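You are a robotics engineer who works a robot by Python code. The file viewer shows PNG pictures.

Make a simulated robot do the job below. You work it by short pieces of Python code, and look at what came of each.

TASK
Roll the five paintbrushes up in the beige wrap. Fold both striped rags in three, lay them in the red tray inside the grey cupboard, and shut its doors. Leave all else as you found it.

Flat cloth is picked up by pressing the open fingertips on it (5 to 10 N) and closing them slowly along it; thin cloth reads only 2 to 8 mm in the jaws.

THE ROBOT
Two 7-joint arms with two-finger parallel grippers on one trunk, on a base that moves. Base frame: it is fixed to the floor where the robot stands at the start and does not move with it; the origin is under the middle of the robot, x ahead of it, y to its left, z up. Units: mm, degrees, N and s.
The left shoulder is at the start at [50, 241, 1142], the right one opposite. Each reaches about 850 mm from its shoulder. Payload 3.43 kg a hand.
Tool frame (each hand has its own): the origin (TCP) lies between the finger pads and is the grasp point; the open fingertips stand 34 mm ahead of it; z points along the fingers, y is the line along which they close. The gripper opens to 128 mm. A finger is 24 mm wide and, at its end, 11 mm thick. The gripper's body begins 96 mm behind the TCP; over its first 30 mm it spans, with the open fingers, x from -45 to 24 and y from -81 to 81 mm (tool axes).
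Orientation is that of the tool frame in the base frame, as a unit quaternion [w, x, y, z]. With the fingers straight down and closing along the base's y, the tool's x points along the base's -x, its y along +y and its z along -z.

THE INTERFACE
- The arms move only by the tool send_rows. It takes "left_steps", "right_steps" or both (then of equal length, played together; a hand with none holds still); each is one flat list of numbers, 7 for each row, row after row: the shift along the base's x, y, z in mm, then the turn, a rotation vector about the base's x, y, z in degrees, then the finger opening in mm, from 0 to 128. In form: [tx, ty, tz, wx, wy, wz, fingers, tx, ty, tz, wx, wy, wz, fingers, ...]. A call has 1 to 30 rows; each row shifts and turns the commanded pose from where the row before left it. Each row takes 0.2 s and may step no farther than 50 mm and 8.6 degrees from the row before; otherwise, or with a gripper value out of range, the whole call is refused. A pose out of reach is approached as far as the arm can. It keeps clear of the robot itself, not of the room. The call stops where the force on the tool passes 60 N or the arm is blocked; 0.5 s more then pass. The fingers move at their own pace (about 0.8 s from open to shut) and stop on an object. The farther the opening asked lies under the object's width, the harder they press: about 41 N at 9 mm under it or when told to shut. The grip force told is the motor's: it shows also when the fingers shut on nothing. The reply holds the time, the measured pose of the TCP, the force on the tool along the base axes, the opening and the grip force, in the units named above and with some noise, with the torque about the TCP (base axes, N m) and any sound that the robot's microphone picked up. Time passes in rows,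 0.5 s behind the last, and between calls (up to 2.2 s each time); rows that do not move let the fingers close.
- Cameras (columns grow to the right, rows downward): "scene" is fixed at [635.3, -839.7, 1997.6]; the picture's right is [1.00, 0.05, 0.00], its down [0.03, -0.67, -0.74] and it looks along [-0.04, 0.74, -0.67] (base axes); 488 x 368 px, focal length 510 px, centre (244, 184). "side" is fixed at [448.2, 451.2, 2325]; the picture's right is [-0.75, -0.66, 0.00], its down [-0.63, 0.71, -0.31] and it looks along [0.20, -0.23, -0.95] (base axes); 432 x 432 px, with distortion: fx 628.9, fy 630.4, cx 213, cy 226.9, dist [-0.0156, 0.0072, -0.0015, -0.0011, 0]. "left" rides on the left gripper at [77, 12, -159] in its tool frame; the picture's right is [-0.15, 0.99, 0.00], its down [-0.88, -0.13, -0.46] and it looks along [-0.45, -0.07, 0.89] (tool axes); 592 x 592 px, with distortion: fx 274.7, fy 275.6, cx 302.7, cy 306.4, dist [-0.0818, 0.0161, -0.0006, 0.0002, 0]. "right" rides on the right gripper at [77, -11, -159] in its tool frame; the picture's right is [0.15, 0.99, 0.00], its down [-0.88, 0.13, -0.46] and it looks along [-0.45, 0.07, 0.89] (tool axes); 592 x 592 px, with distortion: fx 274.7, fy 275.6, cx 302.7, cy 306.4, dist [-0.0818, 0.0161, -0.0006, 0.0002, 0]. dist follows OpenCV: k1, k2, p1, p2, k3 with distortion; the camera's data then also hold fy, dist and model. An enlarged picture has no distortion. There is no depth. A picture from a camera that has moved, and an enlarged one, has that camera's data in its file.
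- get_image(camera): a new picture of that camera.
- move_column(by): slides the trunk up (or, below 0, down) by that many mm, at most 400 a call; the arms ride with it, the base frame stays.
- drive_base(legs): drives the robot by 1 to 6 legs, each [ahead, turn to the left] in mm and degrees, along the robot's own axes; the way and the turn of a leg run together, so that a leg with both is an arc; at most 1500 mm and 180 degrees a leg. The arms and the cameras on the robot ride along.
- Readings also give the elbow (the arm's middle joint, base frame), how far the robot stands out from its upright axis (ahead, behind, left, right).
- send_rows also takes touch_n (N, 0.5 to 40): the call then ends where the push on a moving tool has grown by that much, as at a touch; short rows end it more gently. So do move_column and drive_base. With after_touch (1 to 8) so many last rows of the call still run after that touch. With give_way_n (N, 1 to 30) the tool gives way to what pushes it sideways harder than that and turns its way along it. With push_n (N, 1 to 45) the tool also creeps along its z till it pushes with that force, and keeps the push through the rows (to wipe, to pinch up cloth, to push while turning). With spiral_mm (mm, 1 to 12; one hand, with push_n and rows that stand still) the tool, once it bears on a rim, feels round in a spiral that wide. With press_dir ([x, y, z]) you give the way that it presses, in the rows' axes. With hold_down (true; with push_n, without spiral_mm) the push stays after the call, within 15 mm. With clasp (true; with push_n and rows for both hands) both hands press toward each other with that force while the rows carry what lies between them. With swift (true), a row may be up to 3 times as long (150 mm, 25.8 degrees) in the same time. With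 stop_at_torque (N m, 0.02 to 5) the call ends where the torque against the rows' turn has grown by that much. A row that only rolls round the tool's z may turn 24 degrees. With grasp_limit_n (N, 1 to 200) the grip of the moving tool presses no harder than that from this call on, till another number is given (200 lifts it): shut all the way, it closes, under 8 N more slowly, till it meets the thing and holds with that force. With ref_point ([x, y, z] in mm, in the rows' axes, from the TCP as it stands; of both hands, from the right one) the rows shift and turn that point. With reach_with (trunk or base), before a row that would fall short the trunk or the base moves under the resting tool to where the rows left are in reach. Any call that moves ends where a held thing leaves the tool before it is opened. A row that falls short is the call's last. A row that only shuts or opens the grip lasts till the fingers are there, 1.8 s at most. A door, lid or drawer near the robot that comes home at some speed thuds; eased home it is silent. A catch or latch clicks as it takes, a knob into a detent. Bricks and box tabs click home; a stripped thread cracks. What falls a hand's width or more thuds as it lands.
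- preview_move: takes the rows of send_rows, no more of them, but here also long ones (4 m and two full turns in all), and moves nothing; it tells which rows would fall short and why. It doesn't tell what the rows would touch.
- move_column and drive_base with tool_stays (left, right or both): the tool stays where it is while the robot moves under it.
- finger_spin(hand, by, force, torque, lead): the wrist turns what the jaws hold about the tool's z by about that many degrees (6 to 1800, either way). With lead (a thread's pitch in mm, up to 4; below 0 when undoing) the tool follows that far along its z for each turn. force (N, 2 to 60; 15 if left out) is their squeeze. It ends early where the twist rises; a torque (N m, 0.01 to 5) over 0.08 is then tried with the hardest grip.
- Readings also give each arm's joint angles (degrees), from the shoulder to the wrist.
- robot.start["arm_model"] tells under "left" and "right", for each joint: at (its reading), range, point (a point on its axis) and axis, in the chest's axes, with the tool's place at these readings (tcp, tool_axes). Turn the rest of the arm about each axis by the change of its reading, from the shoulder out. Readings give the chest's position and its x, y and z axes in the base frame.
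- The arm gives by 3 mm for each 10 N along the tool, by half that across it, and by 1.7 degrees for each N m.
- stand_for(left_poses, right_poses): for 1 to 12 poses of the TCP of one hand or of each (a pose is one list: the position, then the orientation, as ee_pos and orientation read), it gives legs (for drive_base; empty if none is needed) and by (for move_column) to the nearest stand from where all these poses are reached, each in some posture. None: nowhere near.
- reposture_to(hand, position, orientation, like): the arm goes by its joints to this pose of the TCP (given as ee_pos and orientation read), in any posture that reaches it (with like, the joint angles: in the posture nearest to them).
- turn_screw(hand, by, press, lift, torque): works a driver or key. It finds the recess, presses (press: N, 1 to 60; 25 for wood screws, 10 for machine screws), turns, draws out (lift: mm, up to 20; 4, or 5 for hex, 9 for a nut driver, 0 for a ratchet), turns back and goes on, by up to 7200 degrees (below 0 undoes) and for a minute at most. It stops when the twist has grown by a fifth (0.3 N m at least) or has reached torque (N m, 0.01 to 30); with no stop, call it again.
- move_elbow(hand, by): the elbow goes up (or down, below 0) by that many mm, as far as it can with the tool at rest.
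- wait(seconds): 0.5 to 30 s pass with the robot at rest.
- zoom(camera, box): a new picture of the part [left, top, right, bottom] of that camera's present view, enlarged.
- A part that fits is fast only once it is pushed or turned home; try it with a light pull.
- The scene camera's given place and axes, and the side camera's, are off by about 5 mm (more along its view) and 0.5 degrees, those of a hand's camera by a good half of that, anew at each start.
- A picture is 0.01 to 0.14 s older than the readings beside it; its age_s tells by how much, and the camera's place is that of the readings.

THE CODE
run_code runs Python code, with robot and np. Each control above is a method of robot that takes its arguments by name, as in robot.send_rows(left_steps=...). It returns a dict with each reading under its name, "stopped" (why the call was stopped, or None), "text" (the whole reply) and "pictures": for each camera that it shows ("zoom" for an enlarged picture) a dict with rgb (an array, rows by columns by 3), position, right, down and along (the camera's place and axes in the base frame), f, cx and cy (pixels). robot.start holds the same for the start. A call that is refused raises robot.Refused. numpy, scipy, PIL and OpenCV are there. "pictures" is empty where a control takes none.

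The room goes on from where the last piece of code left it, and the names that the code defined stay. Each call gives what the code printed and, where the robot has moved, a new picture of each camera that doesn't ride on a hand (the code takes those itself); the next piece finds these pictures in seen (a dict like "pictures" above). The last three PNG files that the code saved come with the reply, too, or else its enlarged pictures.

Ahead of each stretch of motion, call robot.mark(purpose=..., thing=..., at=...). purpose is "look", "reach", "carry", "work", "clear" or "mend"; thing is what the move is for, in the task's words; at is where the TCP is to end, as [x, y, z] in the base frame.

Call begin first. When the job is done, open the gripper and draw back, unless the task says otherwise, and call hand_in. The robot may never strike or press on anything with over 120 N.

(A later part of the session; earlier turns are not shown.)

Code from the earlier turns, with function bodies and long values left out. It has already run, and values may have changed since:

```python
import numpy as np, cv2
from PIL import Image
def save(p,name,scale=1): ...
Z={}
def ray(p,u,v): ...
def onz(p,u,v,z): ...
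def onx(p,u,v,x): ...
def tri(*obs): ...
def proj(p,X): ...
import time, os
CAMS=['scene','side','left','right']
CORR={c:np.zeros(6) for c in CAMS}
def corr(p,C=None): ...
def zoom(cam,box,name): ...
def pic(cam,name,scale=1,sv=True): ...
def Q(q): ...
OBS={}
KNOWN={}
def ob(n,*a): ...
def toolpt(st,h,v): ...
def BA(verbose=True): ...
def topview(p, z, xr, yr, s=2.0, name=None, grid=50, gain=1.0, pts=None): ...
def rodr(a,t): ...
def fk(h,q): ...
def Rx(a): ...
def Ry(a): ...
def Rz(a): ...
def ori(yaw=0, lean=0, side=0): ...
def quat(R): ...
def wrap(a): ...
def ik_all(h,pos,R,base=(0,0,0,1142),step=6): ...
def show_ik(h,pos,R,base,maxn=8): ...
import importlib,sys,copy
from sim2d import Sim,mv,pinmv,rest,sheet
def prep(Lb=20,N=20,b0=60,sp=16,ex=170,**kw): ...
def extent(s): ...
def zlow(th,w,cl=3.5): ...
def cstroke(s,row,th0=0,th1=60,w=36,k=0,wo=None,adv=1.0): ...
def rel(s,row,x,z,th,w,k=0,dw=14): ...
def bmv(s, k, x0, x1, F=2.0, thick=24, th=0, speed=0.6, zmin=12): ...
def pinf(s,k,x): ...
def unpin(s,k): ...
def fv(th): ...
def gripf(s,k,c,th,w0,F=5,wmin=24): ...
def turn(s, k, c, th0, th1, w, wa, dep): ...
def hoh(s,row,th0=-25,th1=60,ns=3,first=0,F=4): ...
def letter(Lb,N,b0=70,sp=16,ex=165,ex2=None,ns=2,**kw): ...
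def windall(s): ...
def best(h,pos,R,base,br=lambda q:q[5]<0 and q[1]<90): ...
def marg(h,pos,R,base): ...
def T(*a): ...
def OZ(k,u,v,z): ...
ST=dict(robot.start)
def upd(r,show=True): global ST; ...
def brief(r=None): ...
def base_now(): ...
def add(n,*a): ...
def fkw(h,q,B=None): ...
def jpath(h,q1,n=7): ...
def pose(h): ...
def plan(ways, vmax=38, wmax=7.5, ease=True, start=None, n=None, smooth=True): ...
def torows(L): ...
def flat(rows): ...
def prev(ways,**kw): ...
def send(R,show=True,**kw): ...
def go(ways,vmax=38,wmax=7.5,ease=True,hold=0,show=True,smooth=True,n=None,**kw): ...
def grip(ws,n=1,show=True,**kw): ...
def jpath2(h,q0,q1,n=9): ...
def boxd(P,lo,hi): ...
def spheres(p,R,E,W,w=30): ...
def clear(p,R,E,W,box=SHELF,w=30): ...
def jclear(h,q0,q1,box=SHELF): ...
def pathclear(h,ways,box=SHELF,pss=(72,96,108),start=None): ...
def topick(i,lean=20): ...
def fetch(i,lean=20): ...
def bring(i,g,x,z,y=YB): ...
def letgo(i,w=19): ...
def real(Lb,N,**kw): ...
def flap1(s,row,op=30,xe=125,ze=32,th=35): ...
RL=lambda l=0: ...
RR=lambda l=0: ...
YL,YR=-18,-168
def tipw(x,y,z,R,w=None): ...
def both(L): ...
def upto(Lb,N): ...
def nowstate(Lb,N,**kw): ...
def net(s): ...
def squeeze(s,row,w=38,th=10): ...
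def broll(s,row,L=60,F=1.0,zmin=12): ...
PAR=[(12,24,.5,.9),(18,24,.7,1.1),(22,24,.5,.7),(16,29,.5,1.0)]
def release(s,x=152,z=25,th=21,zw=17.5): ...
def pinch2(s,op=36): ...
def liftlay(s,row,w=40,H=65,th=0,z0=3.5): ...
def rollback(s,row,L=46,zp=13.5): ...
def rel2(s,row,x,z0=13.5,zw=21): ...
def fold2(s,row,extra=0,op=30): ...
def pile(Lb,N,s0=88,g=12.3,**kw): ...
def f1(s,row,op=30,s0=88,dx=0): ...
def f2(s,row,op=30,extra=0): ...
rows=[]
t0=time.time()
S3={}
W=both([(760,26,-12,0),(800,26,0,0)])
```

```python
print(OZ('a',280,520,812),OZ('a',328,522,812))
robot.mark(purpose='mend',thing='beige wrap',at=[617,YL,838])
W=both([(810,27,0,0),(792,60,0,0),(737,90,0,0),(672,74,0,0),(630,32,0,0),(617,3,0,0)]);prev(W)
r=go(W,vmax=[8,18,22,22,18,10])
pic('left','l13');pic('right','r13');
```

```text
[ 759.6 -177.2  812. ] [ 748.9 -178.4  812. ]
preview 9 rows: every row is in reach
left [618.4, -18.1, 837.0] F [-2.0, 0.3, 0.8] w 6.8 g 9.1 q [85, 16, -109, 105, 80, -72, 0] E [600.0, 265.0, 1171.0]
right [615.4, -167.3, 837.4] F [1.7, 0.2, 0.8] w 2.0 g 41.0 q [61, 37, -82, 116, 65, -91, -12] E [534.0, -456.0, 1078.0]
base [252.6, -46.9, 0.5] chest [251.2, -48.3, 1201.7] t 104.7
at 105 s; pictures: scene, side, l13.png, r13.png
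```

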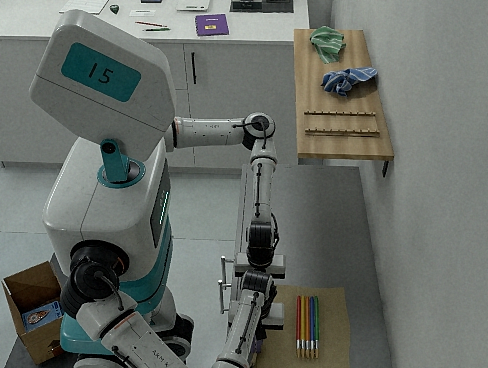

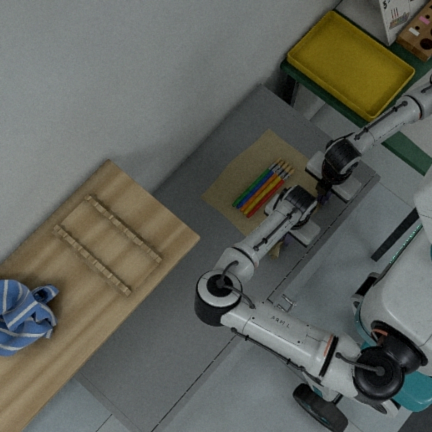

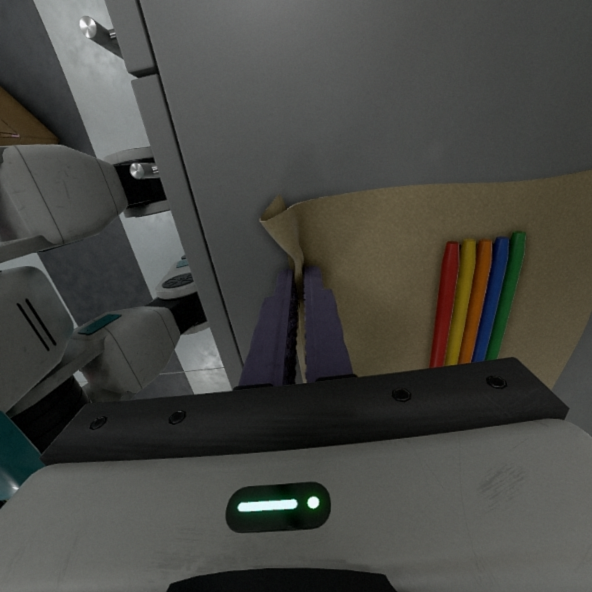

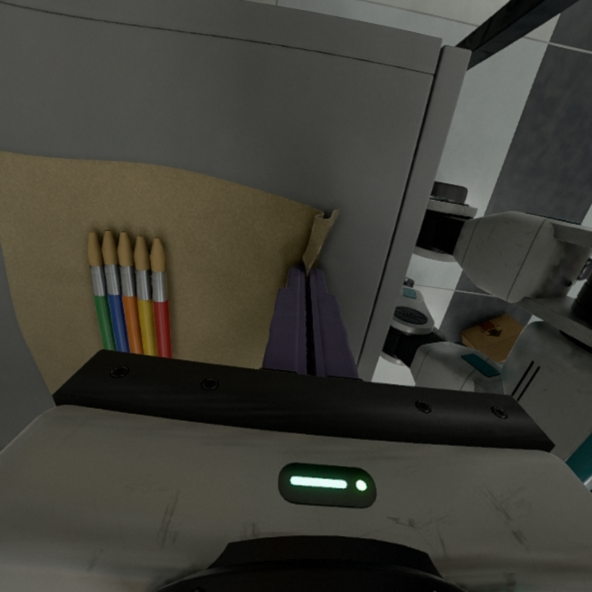

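```python
robot.mark(purpose='clear',thing='beige wrap',at=[640,YL,890])
rows=[[0,0,-1.6,0,0,0,0],[0,0,0,0,0,0,12],[-4,0,0,0,0,0,22],[-5,0,0,0,0,0,32],[-5,0,0,0,0,0,40],[-4,0,0,0,0,0,40],[0,0,6,0,0,0,40],[6,0,20,0,0,0,40],[12,0,22,0,0,0,40]]
r=send({'left':rows,'right':rows})
a=pic('left','l14');b=pic('right','r14',sv=False)
zoom('side',[190,115,360,285],'a');zoom('scene',[272,280,372,368],'c')
im=np.vstack([topview(a,808,(700,880),(-250,70),3,gain=1.3,grid=20),topview(b,808,(700,880),(-250,70),3,gain=1.3,grid=20)]);Image.fromarray(im).save('t1.png')
Image.fromarray(np.hstack([a['rgb'],b['rgb']])).save('lr.png');save(Z['a'],'a.png',1.5)
```

```text
left [618.1, -17.6, 883.7] F [-1.8, 0.2, 0.0] w 39.8 g 0.0 q [91, 18, -106, 108, 86, -75, 0] E [600.0, 272.0, 1199.0]
right [614.9, -167.9, 884.5] F [1.1, 0.3, -1.5] w 40.1 g 0.0 q [65, 37, -78, 119, 71, -96, -10] E [542.0, -458.0, 1095.0]
base [252.6, -46.9, 0.5] chest [251.2, -48.2, 1199.3] t 107.2
at 107 s; pictures: scene, side, t1.png, lr.png, a.png
```

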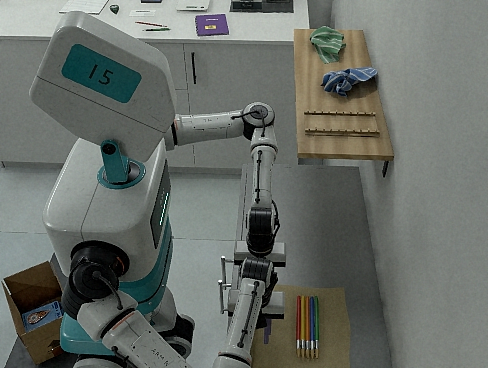

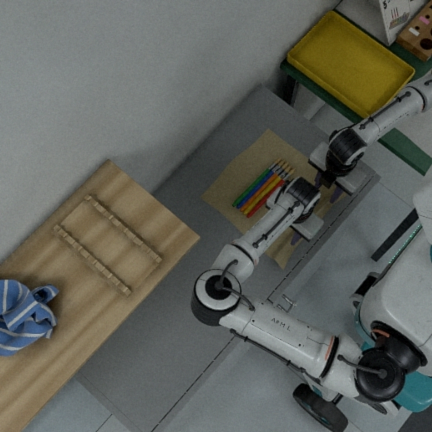

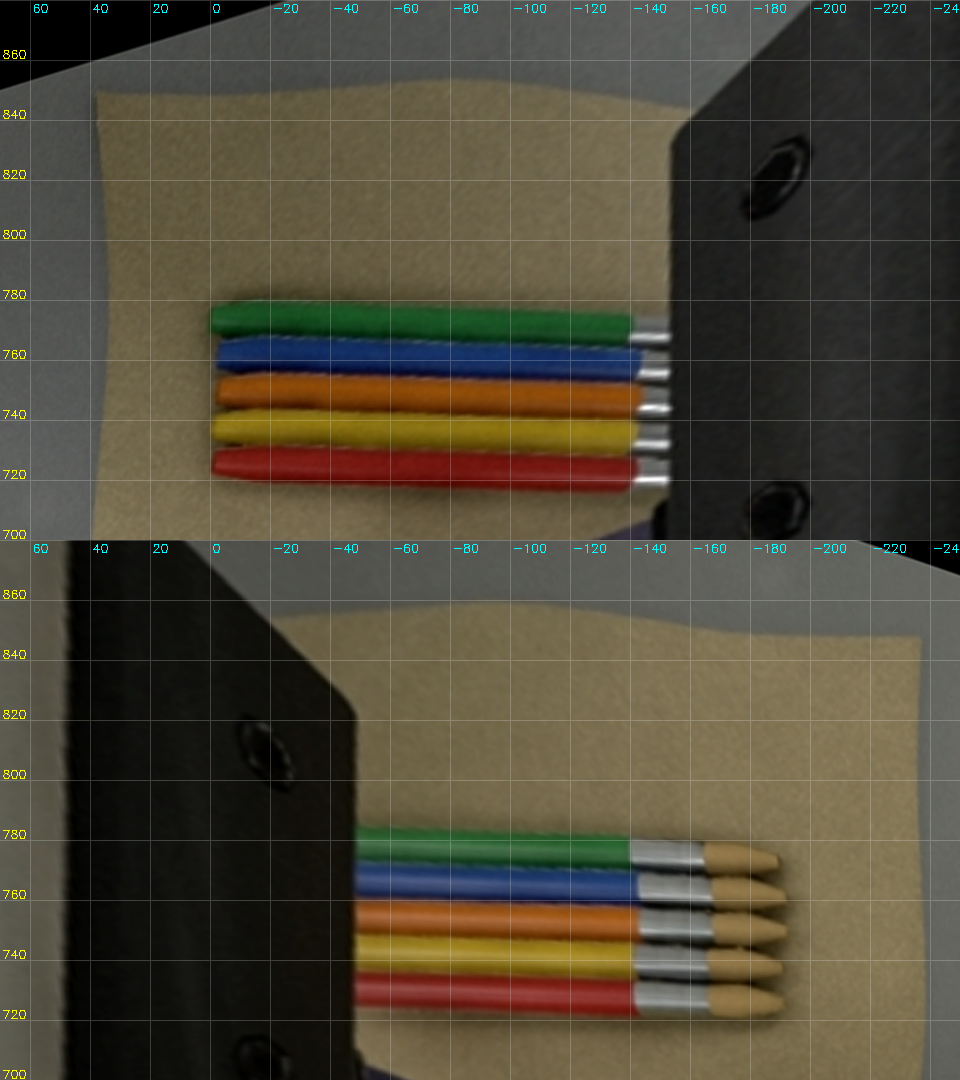

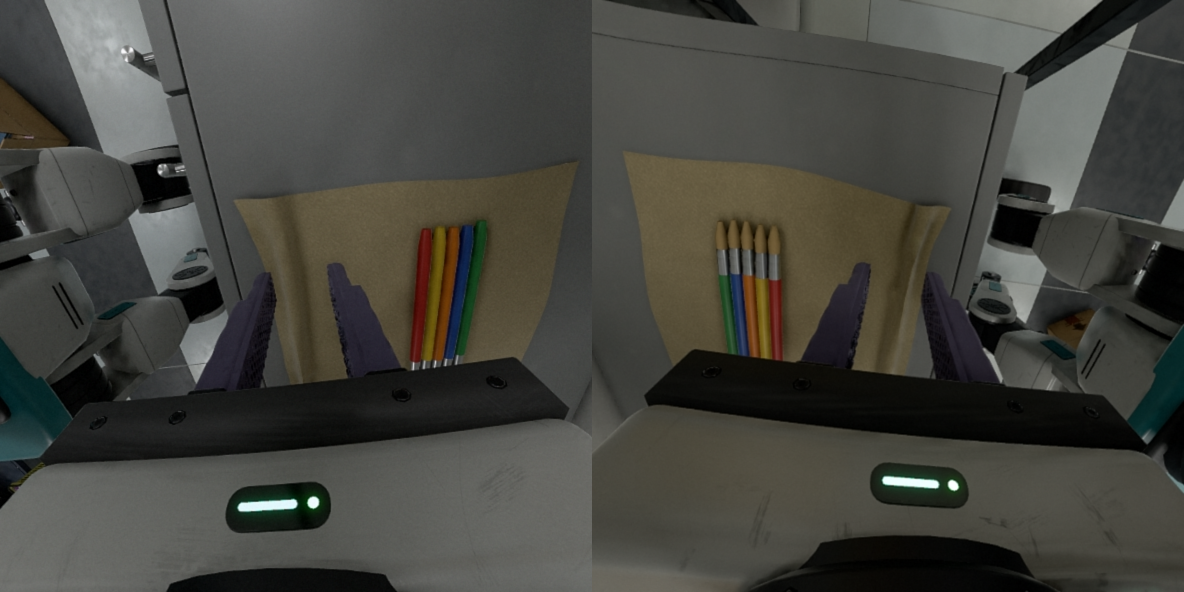

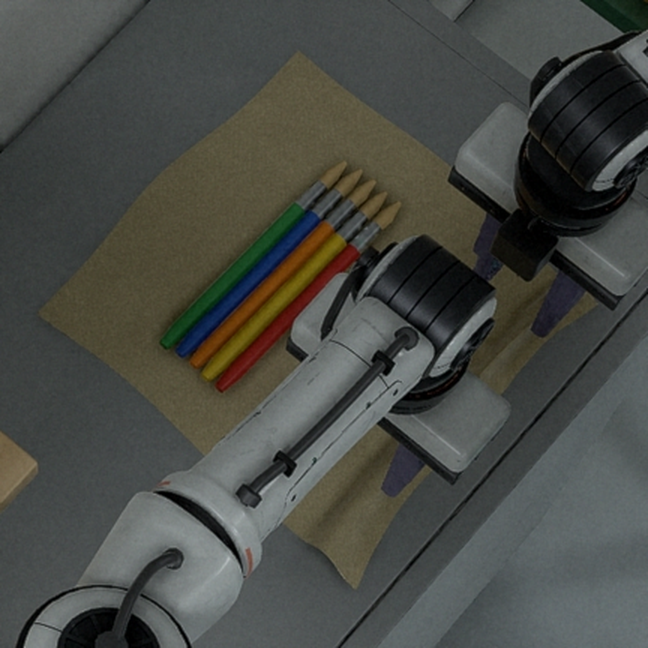

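```python
Z['sd15']=Z['a'];zoom('scene',[280,290,350,366],'sc15');zoom('left',[400,200,520,320],'l15');zoom('right',[100,195,300,315],'r15')
```

```text
at 107 s; pictures: sc15.png, l15.png, r15.png
```

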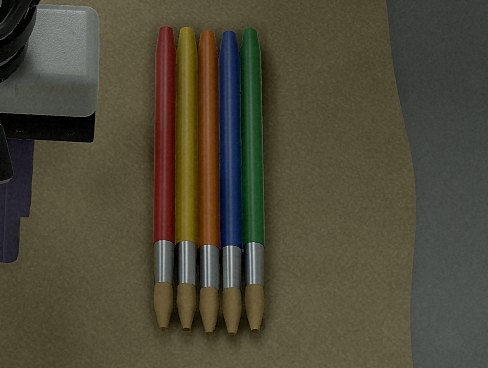

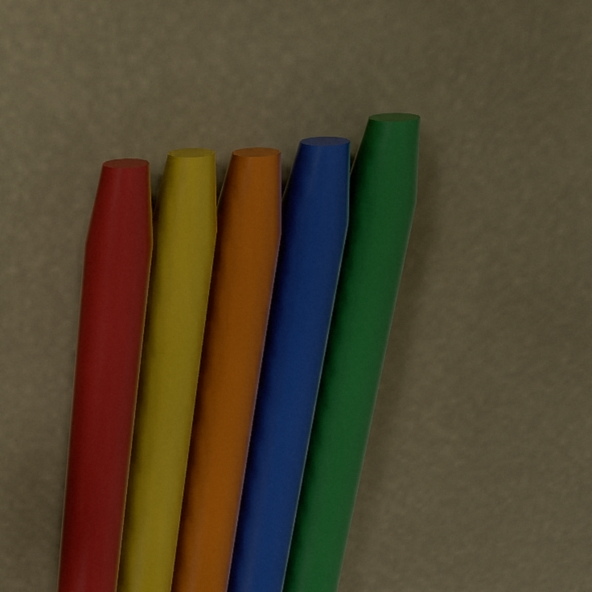

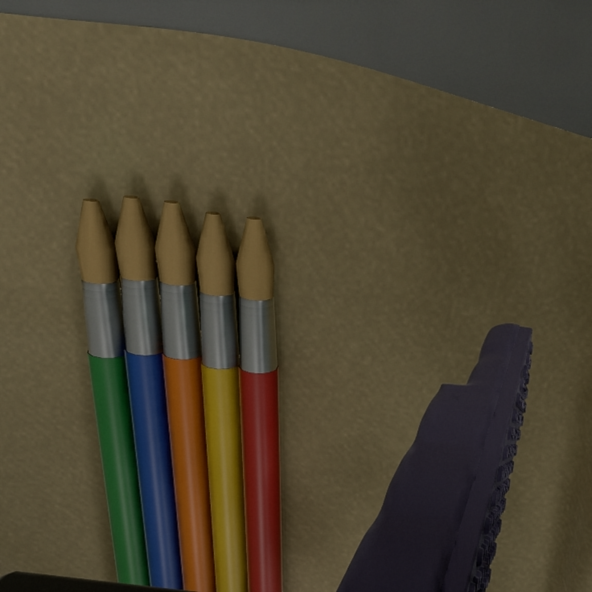

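```python
ob('rb_',('sc15',166,28),('l15',126,163),('sd15',219/1.5,390/1.5))
ob('gb_',('sc15',250,30),('l15',395,117),('sd15',163/1.5,347/1.5))
ob('rt_',('sc15',164,328),('r15',254,219),('sd15',398/1.5,203/1.5))
ob('gt_',('sc15',255,330),('r15',91,201),('sd15',345/1.5,162/1.5))
ob('wB2',('l14',578,161),('sd15',39/1.5,315/1.5));ob('wD2',('r14',623-592,151),('sd15',299/1.5,51/1.5))
for n in('rb_','gb_'):KNOWN[n]=(np.array([np.nan,np.nan,807.6]),0.6)
for n in('wB2','wD2','wA','wB','wC','wD'):KNOWN[n]=(np.array([np.nan,np.nan,801.2]),0.6)
ob('k1',('r15',532,328));KNOWN['k1']=(toolpt(ST,'right',[12,-20.8,34]),0.8)
PT=BA(False);print({c:np.round(CORR[c],2).tolist() for c in CAMS})
for n in('rb_','gb_','rt_','gt_','wB2','wD2','k1'):print(n,PT[n],tri(*[(corr(p),u,v) for p,u,v in OBS[n]])[1] if len(OBS[n])>1 else KNOWN[n][0])
print(OZ('sc15',411,310,801.3),OZ('sc15',415,200,801.3),OZ('sc15',390,50,801.3))
```

```text
{'scene': [-1.38, 1.09, -5.69, -0.35, -0.68, -0.03], 'side': [-1.22, 2.84, -4.64, 0.41, 0.12, -0.09], 'left': [0.96, -2.44, 2.74, -0.2, 0.07, -0.11], 'right': [-0.5, 0.02, 2.11, 0.43, -0.32, 0.07]}
rb_ [727.8  -1.5 807.5] [0.6, 0.3, 0.3]
gb_ [775.9  -0.3 807.4] [0.4, 0.5, 0.4]
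rt_ [ 724.1 -187.9  806.4] [0.3, 0.2, 0.2]
gt_ [ 771.1 -186.9  807.5] [0.2, 0.1, 0.2]
wB2 [856.3  37.6 801.3] [0.0, 0.0]
wD2 [ 852.2 -234.3  801.2] [0.3, 0.3]
k1 [ 635.8 -180.2  850.5] [ 635.6 -180.1  850.5]
[ 853.8 -167.7  801.3] [ 862.  -102.2  801.3] [856.8  -5.6 801.3]
at 107 s; pictures: none, as the robot has not moved
```

```python
Ry1=ori(-91.2,0)
robot.mark(purpose='reach',thing='red and yellow paintbrushes',at=[720,-94,846.5])
r=go({'left':[([700,-80,872],Ry1,34),([720,-94,856],),([720,-94,846.5],)],'right':[([700,-235,890],RR(),30),([745,-250,888],),([760,-252,886],)]},vmax=[30,14,5])
r=go({'left':[([698,-94,846.3],),([698,-94,852],)]},vmax=[7,6],ease=False,smooth=False)
a=pic('left','l16',sv=False);b=pic('right','r16',sv=False);zoom('left',[210,110,430,330],'a');zoom('right',[220,230,420,400],'b');
topview(a,807.5,(680,800),(-150,30),4,'t1',gain=1.3,grid=10);
```

```text
left [720.1, -94.0, 846.6] F [-0.6, 0.0, 0.5] w 33.7 g 0.1 q [84, -1, -104, 70, 89, -75, -20] E [607.0, 172.0, 1163.0]
right [760.3, -251.9, 885.6] F [-0.9, 0.9, 0.1] w 30.9 g 0.1 q [70, 38, -76, 88, 74, -91, -42] E [547.0, -464.0, 1120.0]
base [252.6, -46.9, 0.5] chest [251.3, -48.3, 1201.8] t 110.1
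left [698.2, -94.4, 851.9] F [-1.4, -0.7, 0.6] w 33.7 g 0.1 q [84, 1, -104, 76, 88, -75, -16] E [608.0, 181.0, 1167.0]
right [759.8, -252.1, 885.5] F [-0.5, 0.5, 0.3] w 30.9 g 0.0 q [70, 38, -76, 89, 74, -91, -41] E [546.0, -464.0, 1120.0]
base [252.6, -46.9, 0.5] chest [251.2, -48.3, 1201.8] t 111.5
at 112 s; pictures: scene, side, a.png, b.png, t1.png
```

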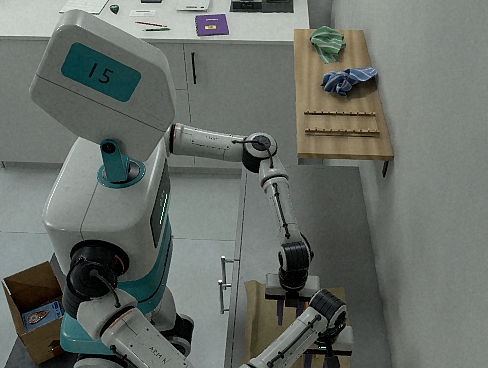

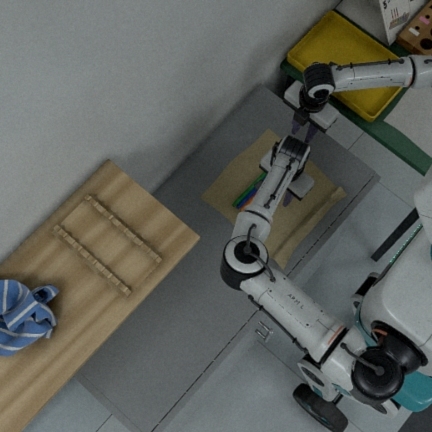

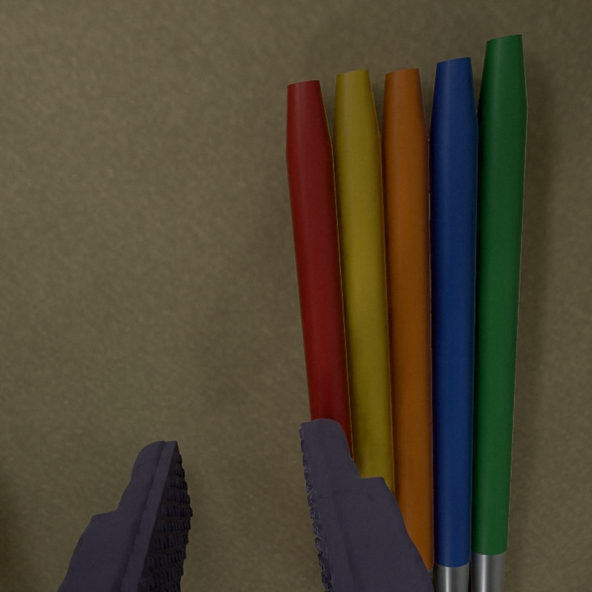

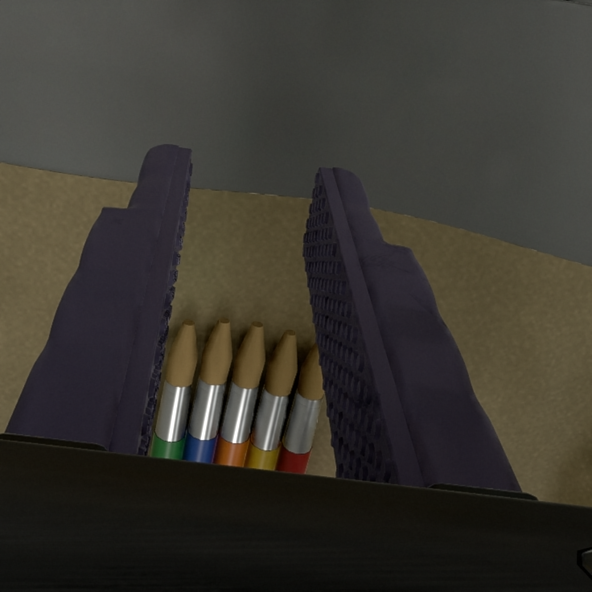

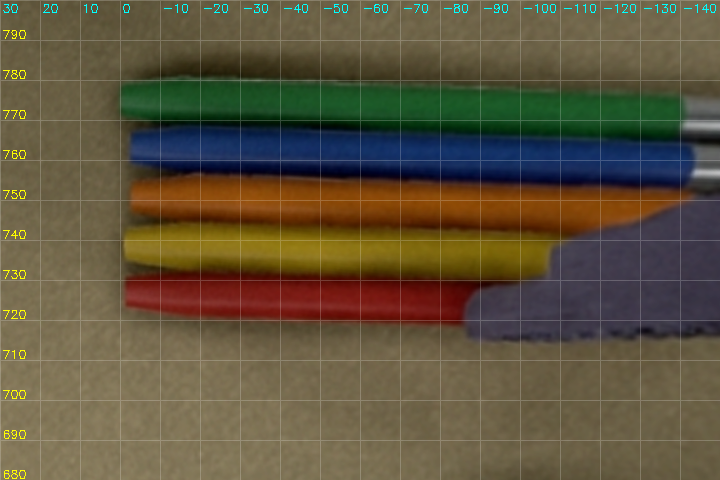

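```python
r=go({'left':[([718,-94,849],)]},vmax=14,show=False)
r=go({'left':[([718,-94,842.5],)]},vmax=1.3,ease=False,touch_n=5)
```

```text
STOPPED: stopped in row 6 (left hand): the force on the tool changed by as much as was asked; the commanded pose now lies on the row's line, as far along as the tool got
left [718.9, -94.7, 846.0] F [-1.6, -0.6, 1.2] w 33.7 g 0.0 q [83, -1, -104, 70, 88, -75, -20] E [606.0, 173.0, 1160.0]
right [759.6, -252.0, 885.6] F [-0.7, 0.6, 0.8] w 30.9 g 0.0 q [70, 38, -76, 89, 74, -91, -41] E [546.0, -464.0, 1120.0]
base [252.6, -46.9, 0.5] chest [251.0, -48.3, 1201.7] t 114.5
at 114 s; pictures: scene, side
```

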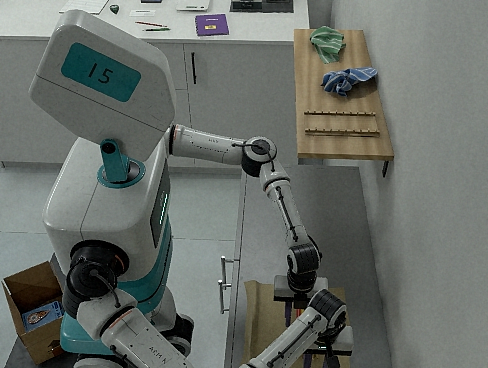

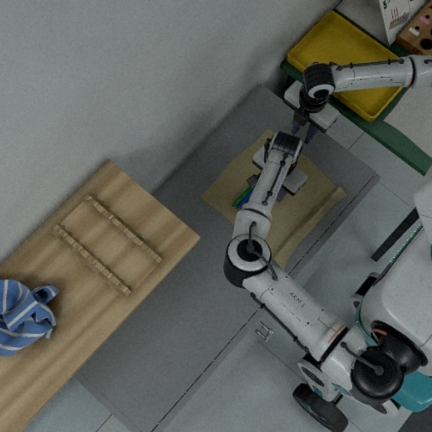

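```python
robot.mark(purpose='work',thing='red and yellow paintbrushes',at=[699,-94,846])
rows=[[0,0,-1.2,0,0,0,34]]+[[-5,0,-0.1,0,0,0,34]]*4+[[0,0,6,0,0,0,34]]
r=send({'left':rows})
a=pic('left','l16',sv=False);topview(a,806.5,(680,800),(-150,30),4,'t1',gain=1.3,grid=10);
```

```text
left [697.8, -93.7, 849.1] F [-2.2, 1.1, 0.4] w 33.7 g 0.1 q [84, 1, -103, 76, 87, -75, -16] E [607.0, 182.0, 1162.0]
right [759.7, -252.0, 885.6] F [-0.9, 0.6, 0.6] w 30.9 g 0.1 q [70, 38, -76, 89, 74, -91, -41] E [546.0, -464.0, 1120.0]
base [252.6, -46.9, 0.5] chest [251.1, -48.3, 1201.7] t 116.0
at 116 s; pictures: scene, side, t1.png
```

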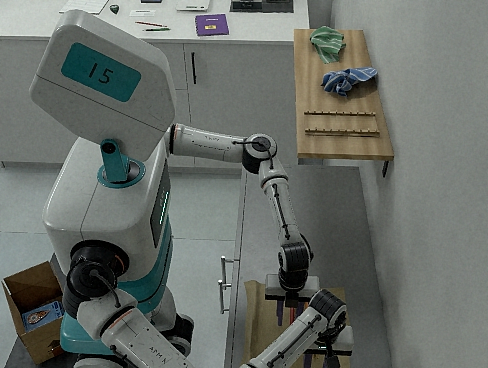

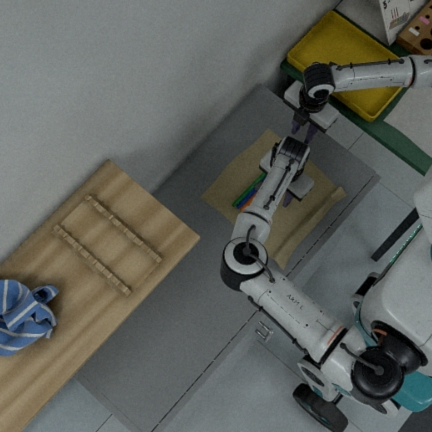

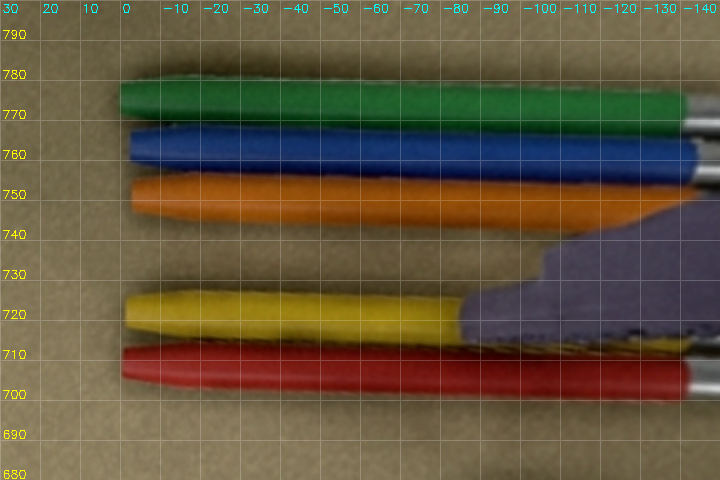

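```python
robot.mark(purpose='reach',thing='red and yellow paintbrushes',at=[713.5,-94,836.3])
r=go({'left':[([709,-94,853],None,31),([714,-94,848],),([714,-94,836.4],)]},vmax=[9,6,6],show=False)
r=send({'left':[[0,0,0,0,0,0,26],[0,0,0,0,0,0,20],[0,0,0,0,0,0,20]]})
a=pic('left','l17',sv=False);zoom('left',[230,110,430,330],'a');
```

```text
left [714.4, -94.6, 837.2] F [-2.1, 1.4, 0.9] w 22.8 g 12.4 q [82, 0, -103, 70, 87, -75, -19] E [605.0, 174.0, 1153.0]
right [759.8, -252.0, 885.6] F [-0.8, 0.7, 0.8] w 30.9 g 0.0 q [70, 38, -76, 89, 74, -91, -41] E [546.0, -464.0, 1120.0]
base [252.6, -46.9, 0.5] chest [251.2, -48.3, 1201.8] t 119.1
at 119 s; pictures: scene, side, a.png
```

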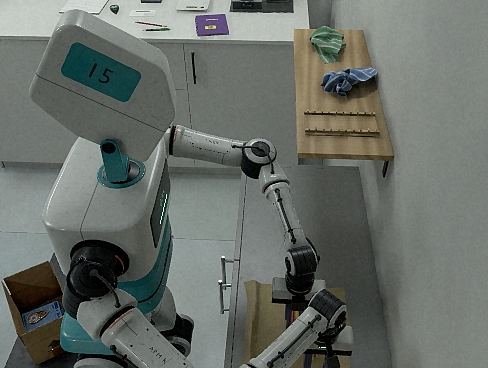

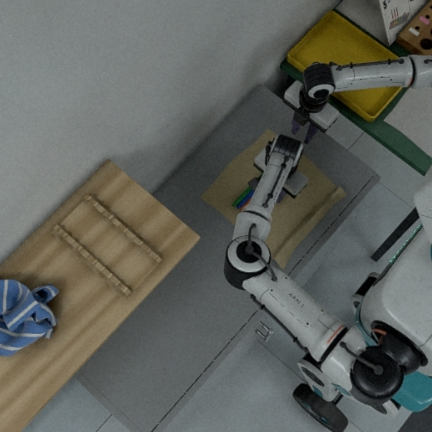

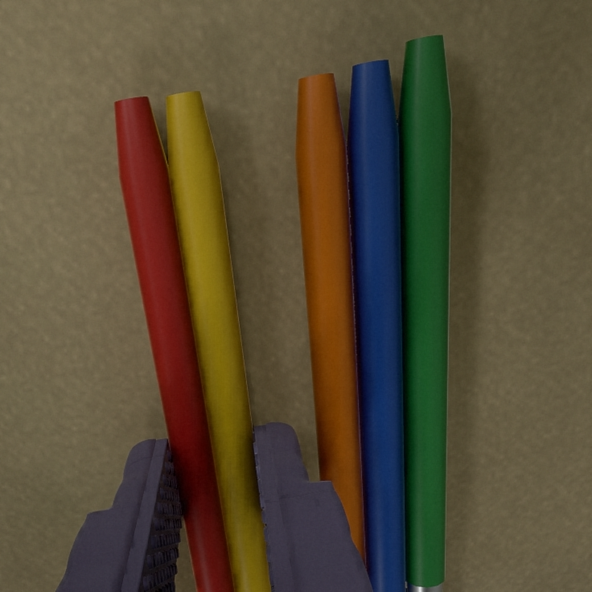

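```python
topview(Z['l17'],807,(690,790),(-150,30),4,'t1',gain=1.3,grid=10)
robot.mark(purpose='carry',thing='red and yellow paintbrushes',at=[761.5,-94.5,848])
r=go({'left':[([716,-94.5,852],),([738,-94.5,860],),([760,-94.5,856],),([761.5,-94.5,848.3],)]},vmax=[8,12,12,4])
a=pic('left','l18',sv=False);zoom('left',[230,110,430,330],'a');zoom('right',[220,230,420,400],'b');
```

```text
left [761.1, -94.0, 848.4] F [-1.7, 0.9, 0.3] w 22.8 g 12.0 q [82, -5, -102, 56, 90, -76, -30] E [603.0, 151.0, 1155.0]
right [759.8, -252.0, 885.6] F [-0.7, 0.8, 0.7] w 30.9 g 0.0 q [70, 38, -76, 89, 74, -91, -41] E [546.0, -464.0, 1120.0]
base [252.6, -46.9, 0.5] chest [251.2, -48.3, 1201.6] t 121.2
at 121 s; pictures: scene, side, t1.png, a.png, b.png
```

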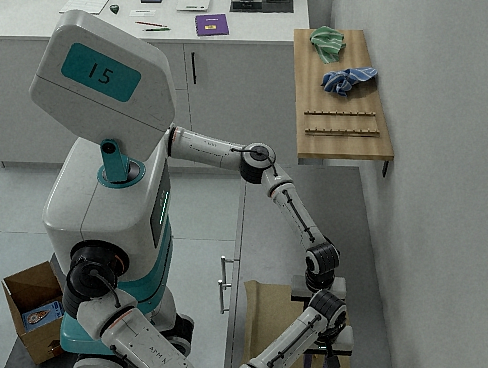

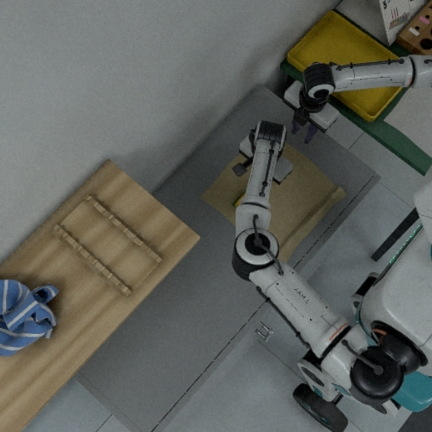

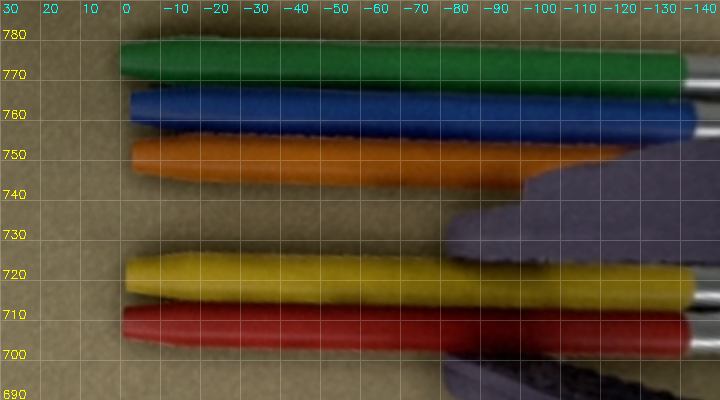

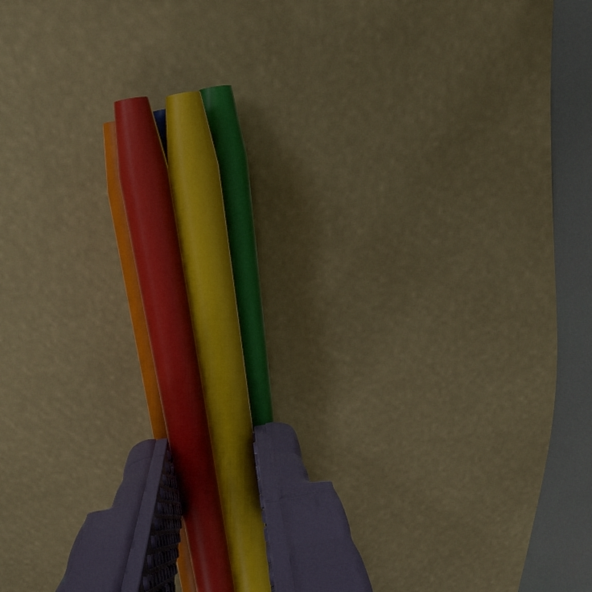

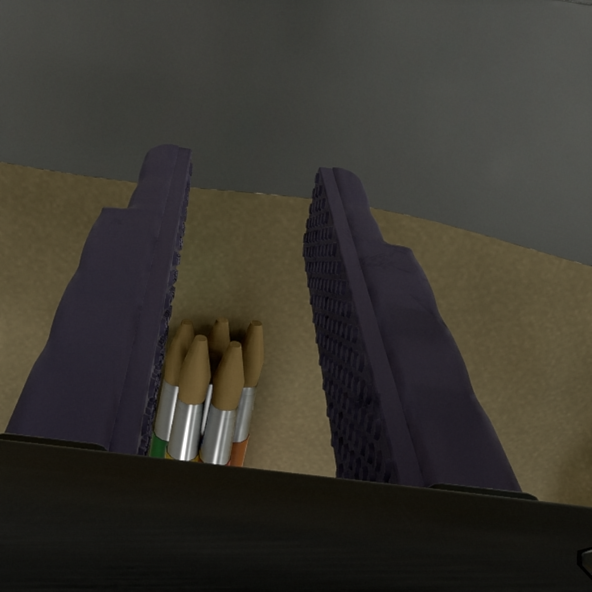

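```python
robot.mark(purpose='reach',thing='beige wrap',at=[837,YL,838])
r=send({'left':[[0,0,-0.8,0,0,0,20],[0,0,0,0,0,0,28],[0,0,0,0,0,0,28]]},show=False)
r=go({'left':[([761.5,-94.5,864],),([785,-70,880],RL(),32),([832,YL,865],),([837.5,YL,845],),([837.5,YL,838],)],
      'right':[([765,-250,886],),([795,-230,884],None,32),([830,YR,865],),([834,YR,845],),([834,YR,838],)]},vmax=[10,25,28,14,5])
pic('left','l19');pic('right','r19')
def f1b(s,row,xe,ze,th,wp):
    op=32;c=4+op/2;xs=np.arange(s.n)*s.h;s.x[1:2*s.n:2]+=3*np.exp(-((xs-c)/9)**2);xi=4+op-2
    s.hand(0,(c,3),0,op);s.tele(0);mv(s,0,[(c,3,0,op),(c,0,0,op-3),(xi,0,0,4),(xi,0,0,-4)],speed=.5)
    mv(s,0,[(xi,0,0,-4),(44,24,5,-4),(70,42,20,-4),(90,41,35,-4),(xe,ze,th,-4)],speed=.9);row.append(s.draw('f1'))
    mv(s,0,[(xe,ze,th,-4)]+wp[:1],speed=.9);row.append(s.draw('open'))
    mv(s,0,wp[:2],speed=.9);row.append(s.draw('w'))
    mv(s,0,wp[1:],speed=.9);s.away(0);rest(s);row.append(s.draw('f1'))
rows=[]
for Lb,N in((9,22),(12,19),(14,24),(11,29)):
    s0=pile(Lb,N,s0=84,g=12.05,mu_t=.6,mu_b=1.0,mu_c=.7);row=[]
    s=copy.deepcopy(s0);f1b(s,row,103,31,40,[(108,29,35,14),(128,20,20,14),(145,14,10,14),(160,45,10,14)])
    s=copy.deepcopy(s0);f1b(s,row,103,31,40,[(106,32,40,14),(130,34,30,14),(160,50,10,14)])
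    rows.append([cv2.resize(x,None,fx=.75,fy=.75) for x in row])
Image.fromarray(sheet(rows)).save('sim.png')
```

```text
left [837.8, -17.9, 838.7] F [-2.2, 0.9, -0.2] w 32.0 g 0.1 q [79, -4, -98, 36, 90, -77, -50] E [602.0, 155.0, 1142.0]
right [834.1, -167.8, 838.4] F [1.9, -0.3, 2.2] w 30.9 g 0.1 q [71, 14, -77, 55, 70, -86, -50] E [593.0, -345.0, 1104.0]
base [252.6, -46.9, 0.5] chest [251.3, -48.3, 1201.6] t 124.8
at 125 s; pictures: scene, side, l19.png, r19.png, sim.png
```

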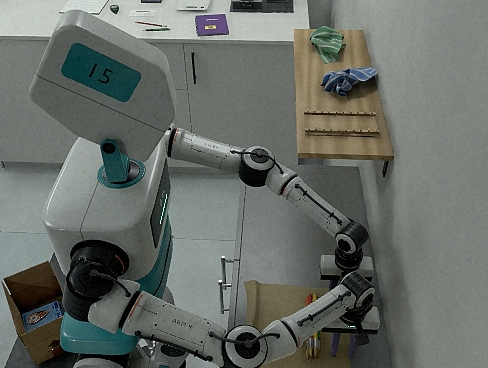

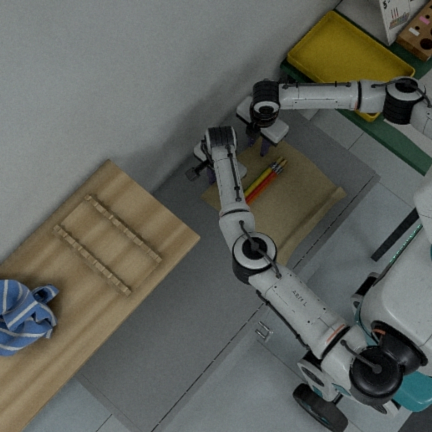

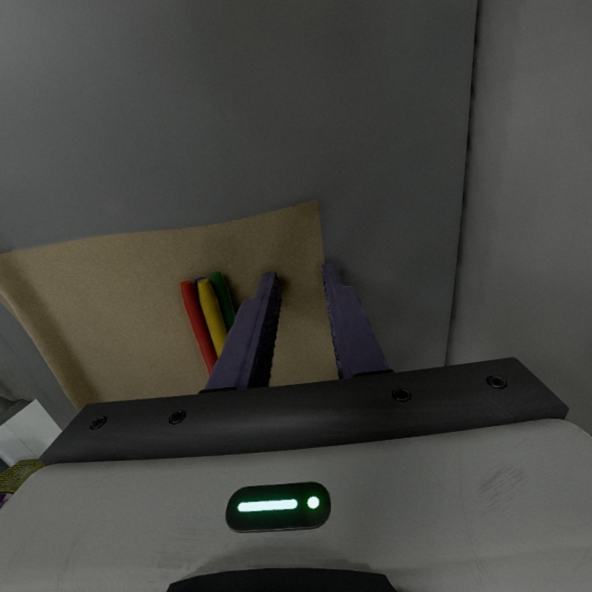

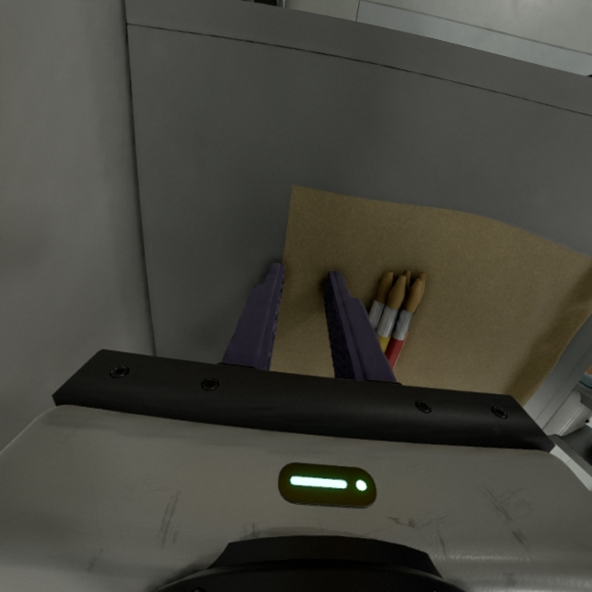

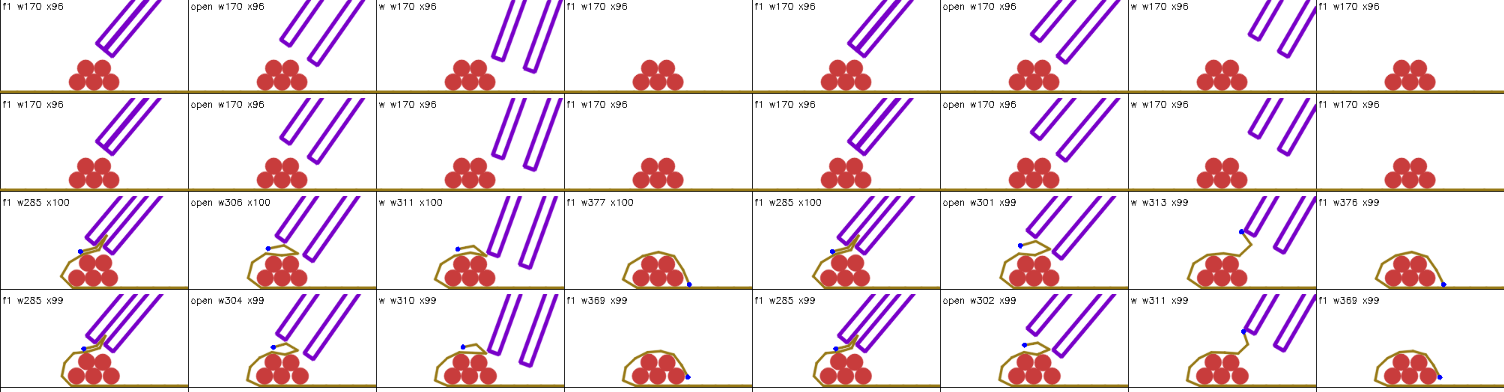

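```python
robot.mark(purpose='work',thing='beige wrap',at=[825,YL,835.5])
ws=[32,32,32,32,27,22,17,12,6,0,0,0];dx=[0,0,0,0,0,-2.3,-2.3,-2.3,-2.3,-2.3,-1,0]
rows=[[d,0,0,0,0,0,w] for d,w in zip(dx,ws)]
r=send({'left':rows,'right':rows},push_n=7)
zoom('left',[160,170,400,400],'a');zoom('right',[220,170,460,400],'b');
```

```text
left [826.5, -18.4, 834.9] F [-0.7, 1.4, 6.5] w 7.5 g 6.2 q [79, -1, -98, 42, 88, -76, -46] E [603.0, 170.0, 1140.0]
right [822.0, -167.3, 835.9] F [4.1, 0.3, 7.3] w 7.5 g 5.6 q [69, 17, -77, 61, 69, -86, -48] E [588.0, -357.0, 1099.0]
base [252.6, -46.9, 0.5] chest [250.4, -48.3, 1201.6] t 128.0
at 128 s; pictures: scene, side, a.png, b.png
```

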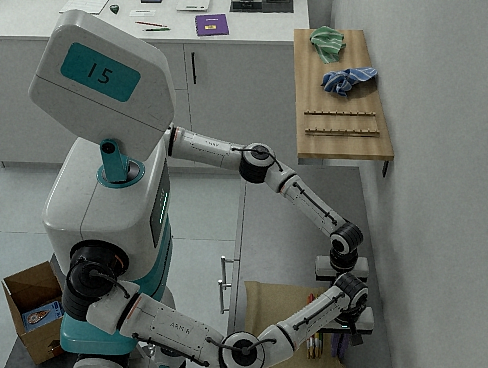

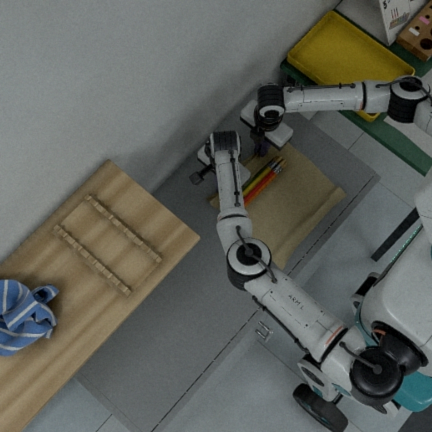

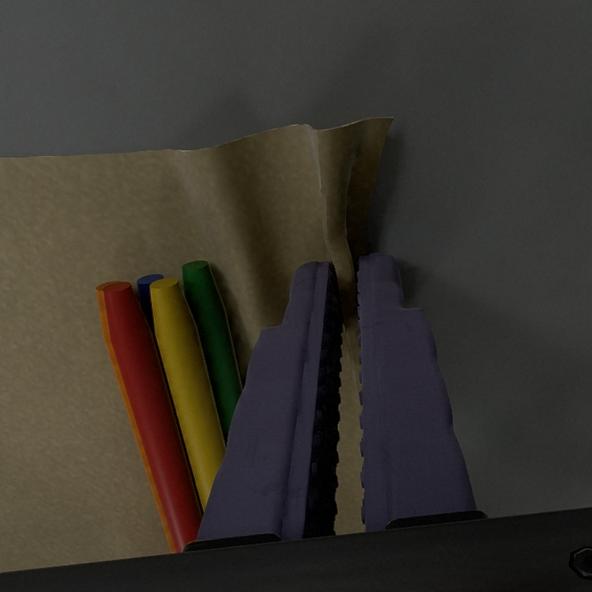

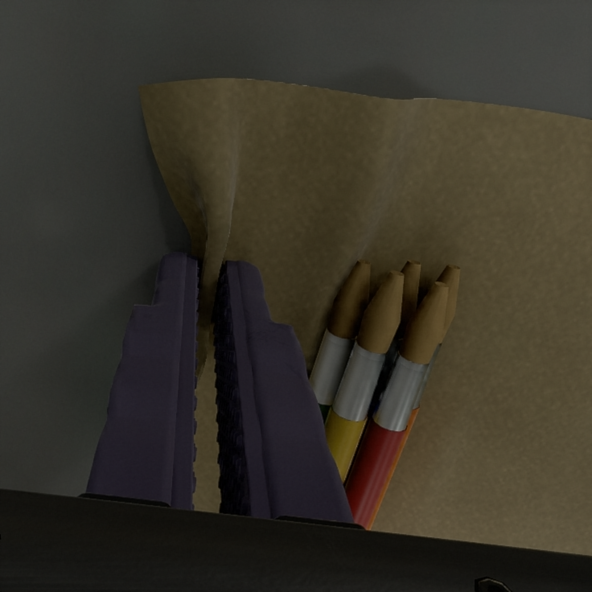

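```python
W=both([(820,16,3,0),(800,38,14,0),(776,42,25,0),(757,36,30,0)]);prev(W)
r=go(W,vmax=9,wmax=4)
zoom('left',[170,130,470,400],'a');zoom('right',[140,130,440,400],'b');zoom('scene',[280,290,350,366],'c');
```

```text
preview 6 rows: every row is in reach
left [740.2, -17.9, 863.9] F [-1.6, 0.2, 0.3] w 7.5 g 5.3 q [86, 16, -110, 104, 49, -73, 10] E [600.0, 264.0, 1172.0]
right [738.2, -168.6, 863.1] F [3.5, -0.3, 0.2] w 7.1 g 5.4 q [63, 37, -84, 114, 37, -83, -10] E [537.0, -456.0, 1083.0]
base [252.6, -46.9, 0.5] chest [251.2, -48.3, 1201.4] t 131.2
at 131 s; pictures: scene, side, a.png, b.png, c.png
```

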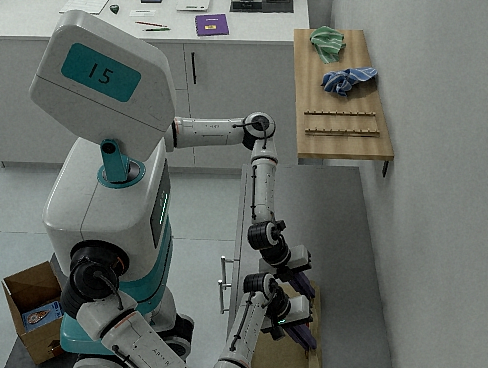

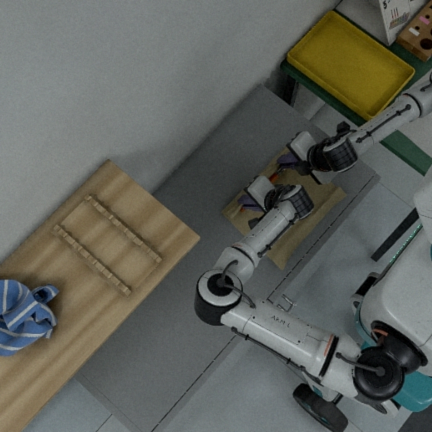

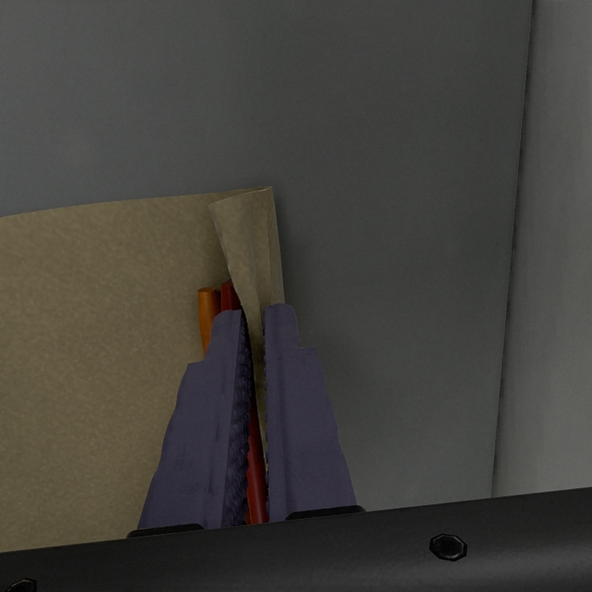

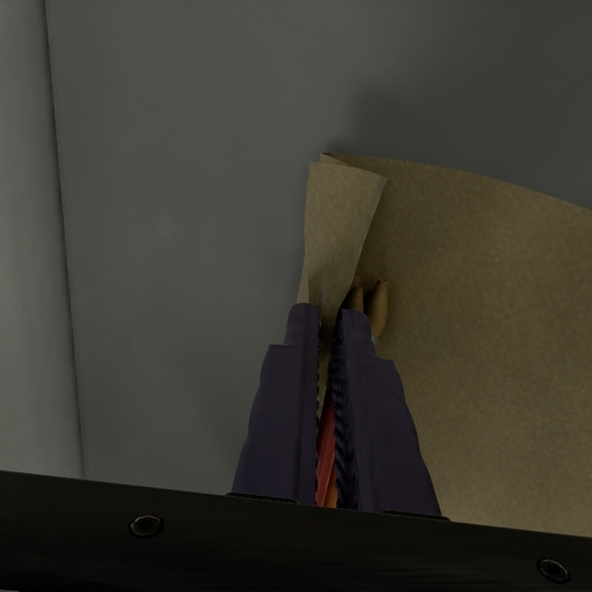

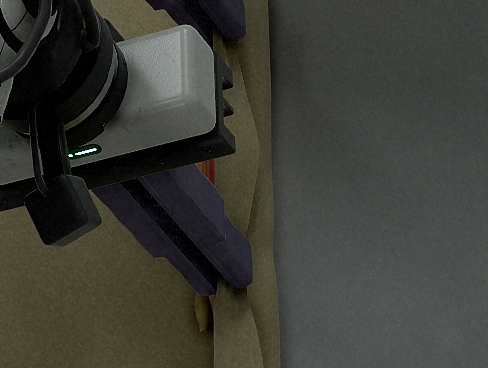

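```python
print('orange',OZ('a',208,290,807),OZ('b',382,281,807),OZ('c',202,331,807))
print('red',OZ('a',231,282,817),OZ('b',359,286,817))
print('back',OZ('a',272,187,806),OZ('b',321,153,806),OZ('c',277,250,808),OZ('c',271,60,808))
print('corner',OZ('a',209,205,845),OZ('b',387,178,845))
zoom('side',[215,140,335,260],'c');
```

```text
orange [750.2  -3.1 807. ] [ 746.8 -188.6  807. ] [ 743.4 -188.7  807. ]
red [756.8   0.5 817. ] [ 752.4 -186.8  817. ]
back [787.9  31.5 806. ] [ 784.1 -232.9  806. ] [ 784.6 -140.5  808. ] [787.6 -20.7 808. ]
corner [741.3  35.8 845. ] [ 737.4 -231.4  845. ]
at 131 s; pictures: c.png
```

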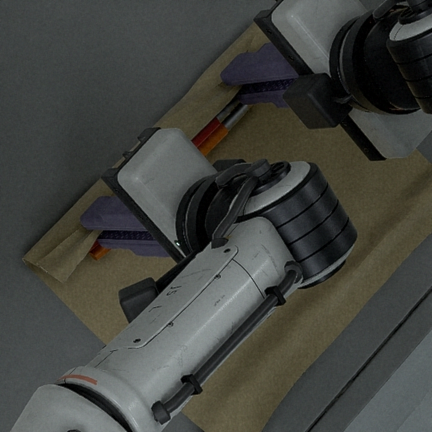

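```python
W=both([(749,31,38,0)]);r=go(W,vmax=4,wmax=3,show=False)
zoom('left',[170,130,470,400],'a');zoom('right',[140,130,440,400],'b')
print('back',ST['left_width'],ST['right_width'])
r=grip({'left':16,'right':16},n=2,show=False)
r=go(both([(735,33,34,16),(700,48,20,30)]),vmax=[7,20],wmax=5)
a=pic('left','l20',sv=False);b=pic('right','r20',sv=False);Image.fromarray(np.hstack([a['rgb'],b['rgb']])).save('lr.png')
Image.fromarray(np.hstack([Z['a']['rgb'],Z['b']['rgb']])).save('ab.png');zoom('scene',[280,290,350,366],'c');
```

```text
back 7.5 7.1
left [689.7, -18.3, 880.9] F [-1.4, 0.1, 0.7] w 30.3 g 0.1 q [88, 18, -106, 109, 62, -76, 7] E [600.0, 271.0, 1185.0]
right [686.7, -168.0, 881.6] F [3.2, -0.8, -0.3] w 30.3 g 0.1 q [64, 38, -81, 120, 49, -90, -11] E [537.0, -461.0, 1089.0]
base [252.6, -46.9, 0.5] chest [251.2, -48.3, 1200.3] t 136.0
at 136 s; pictures: scene, side, lr.png, ab.png, c.png
```

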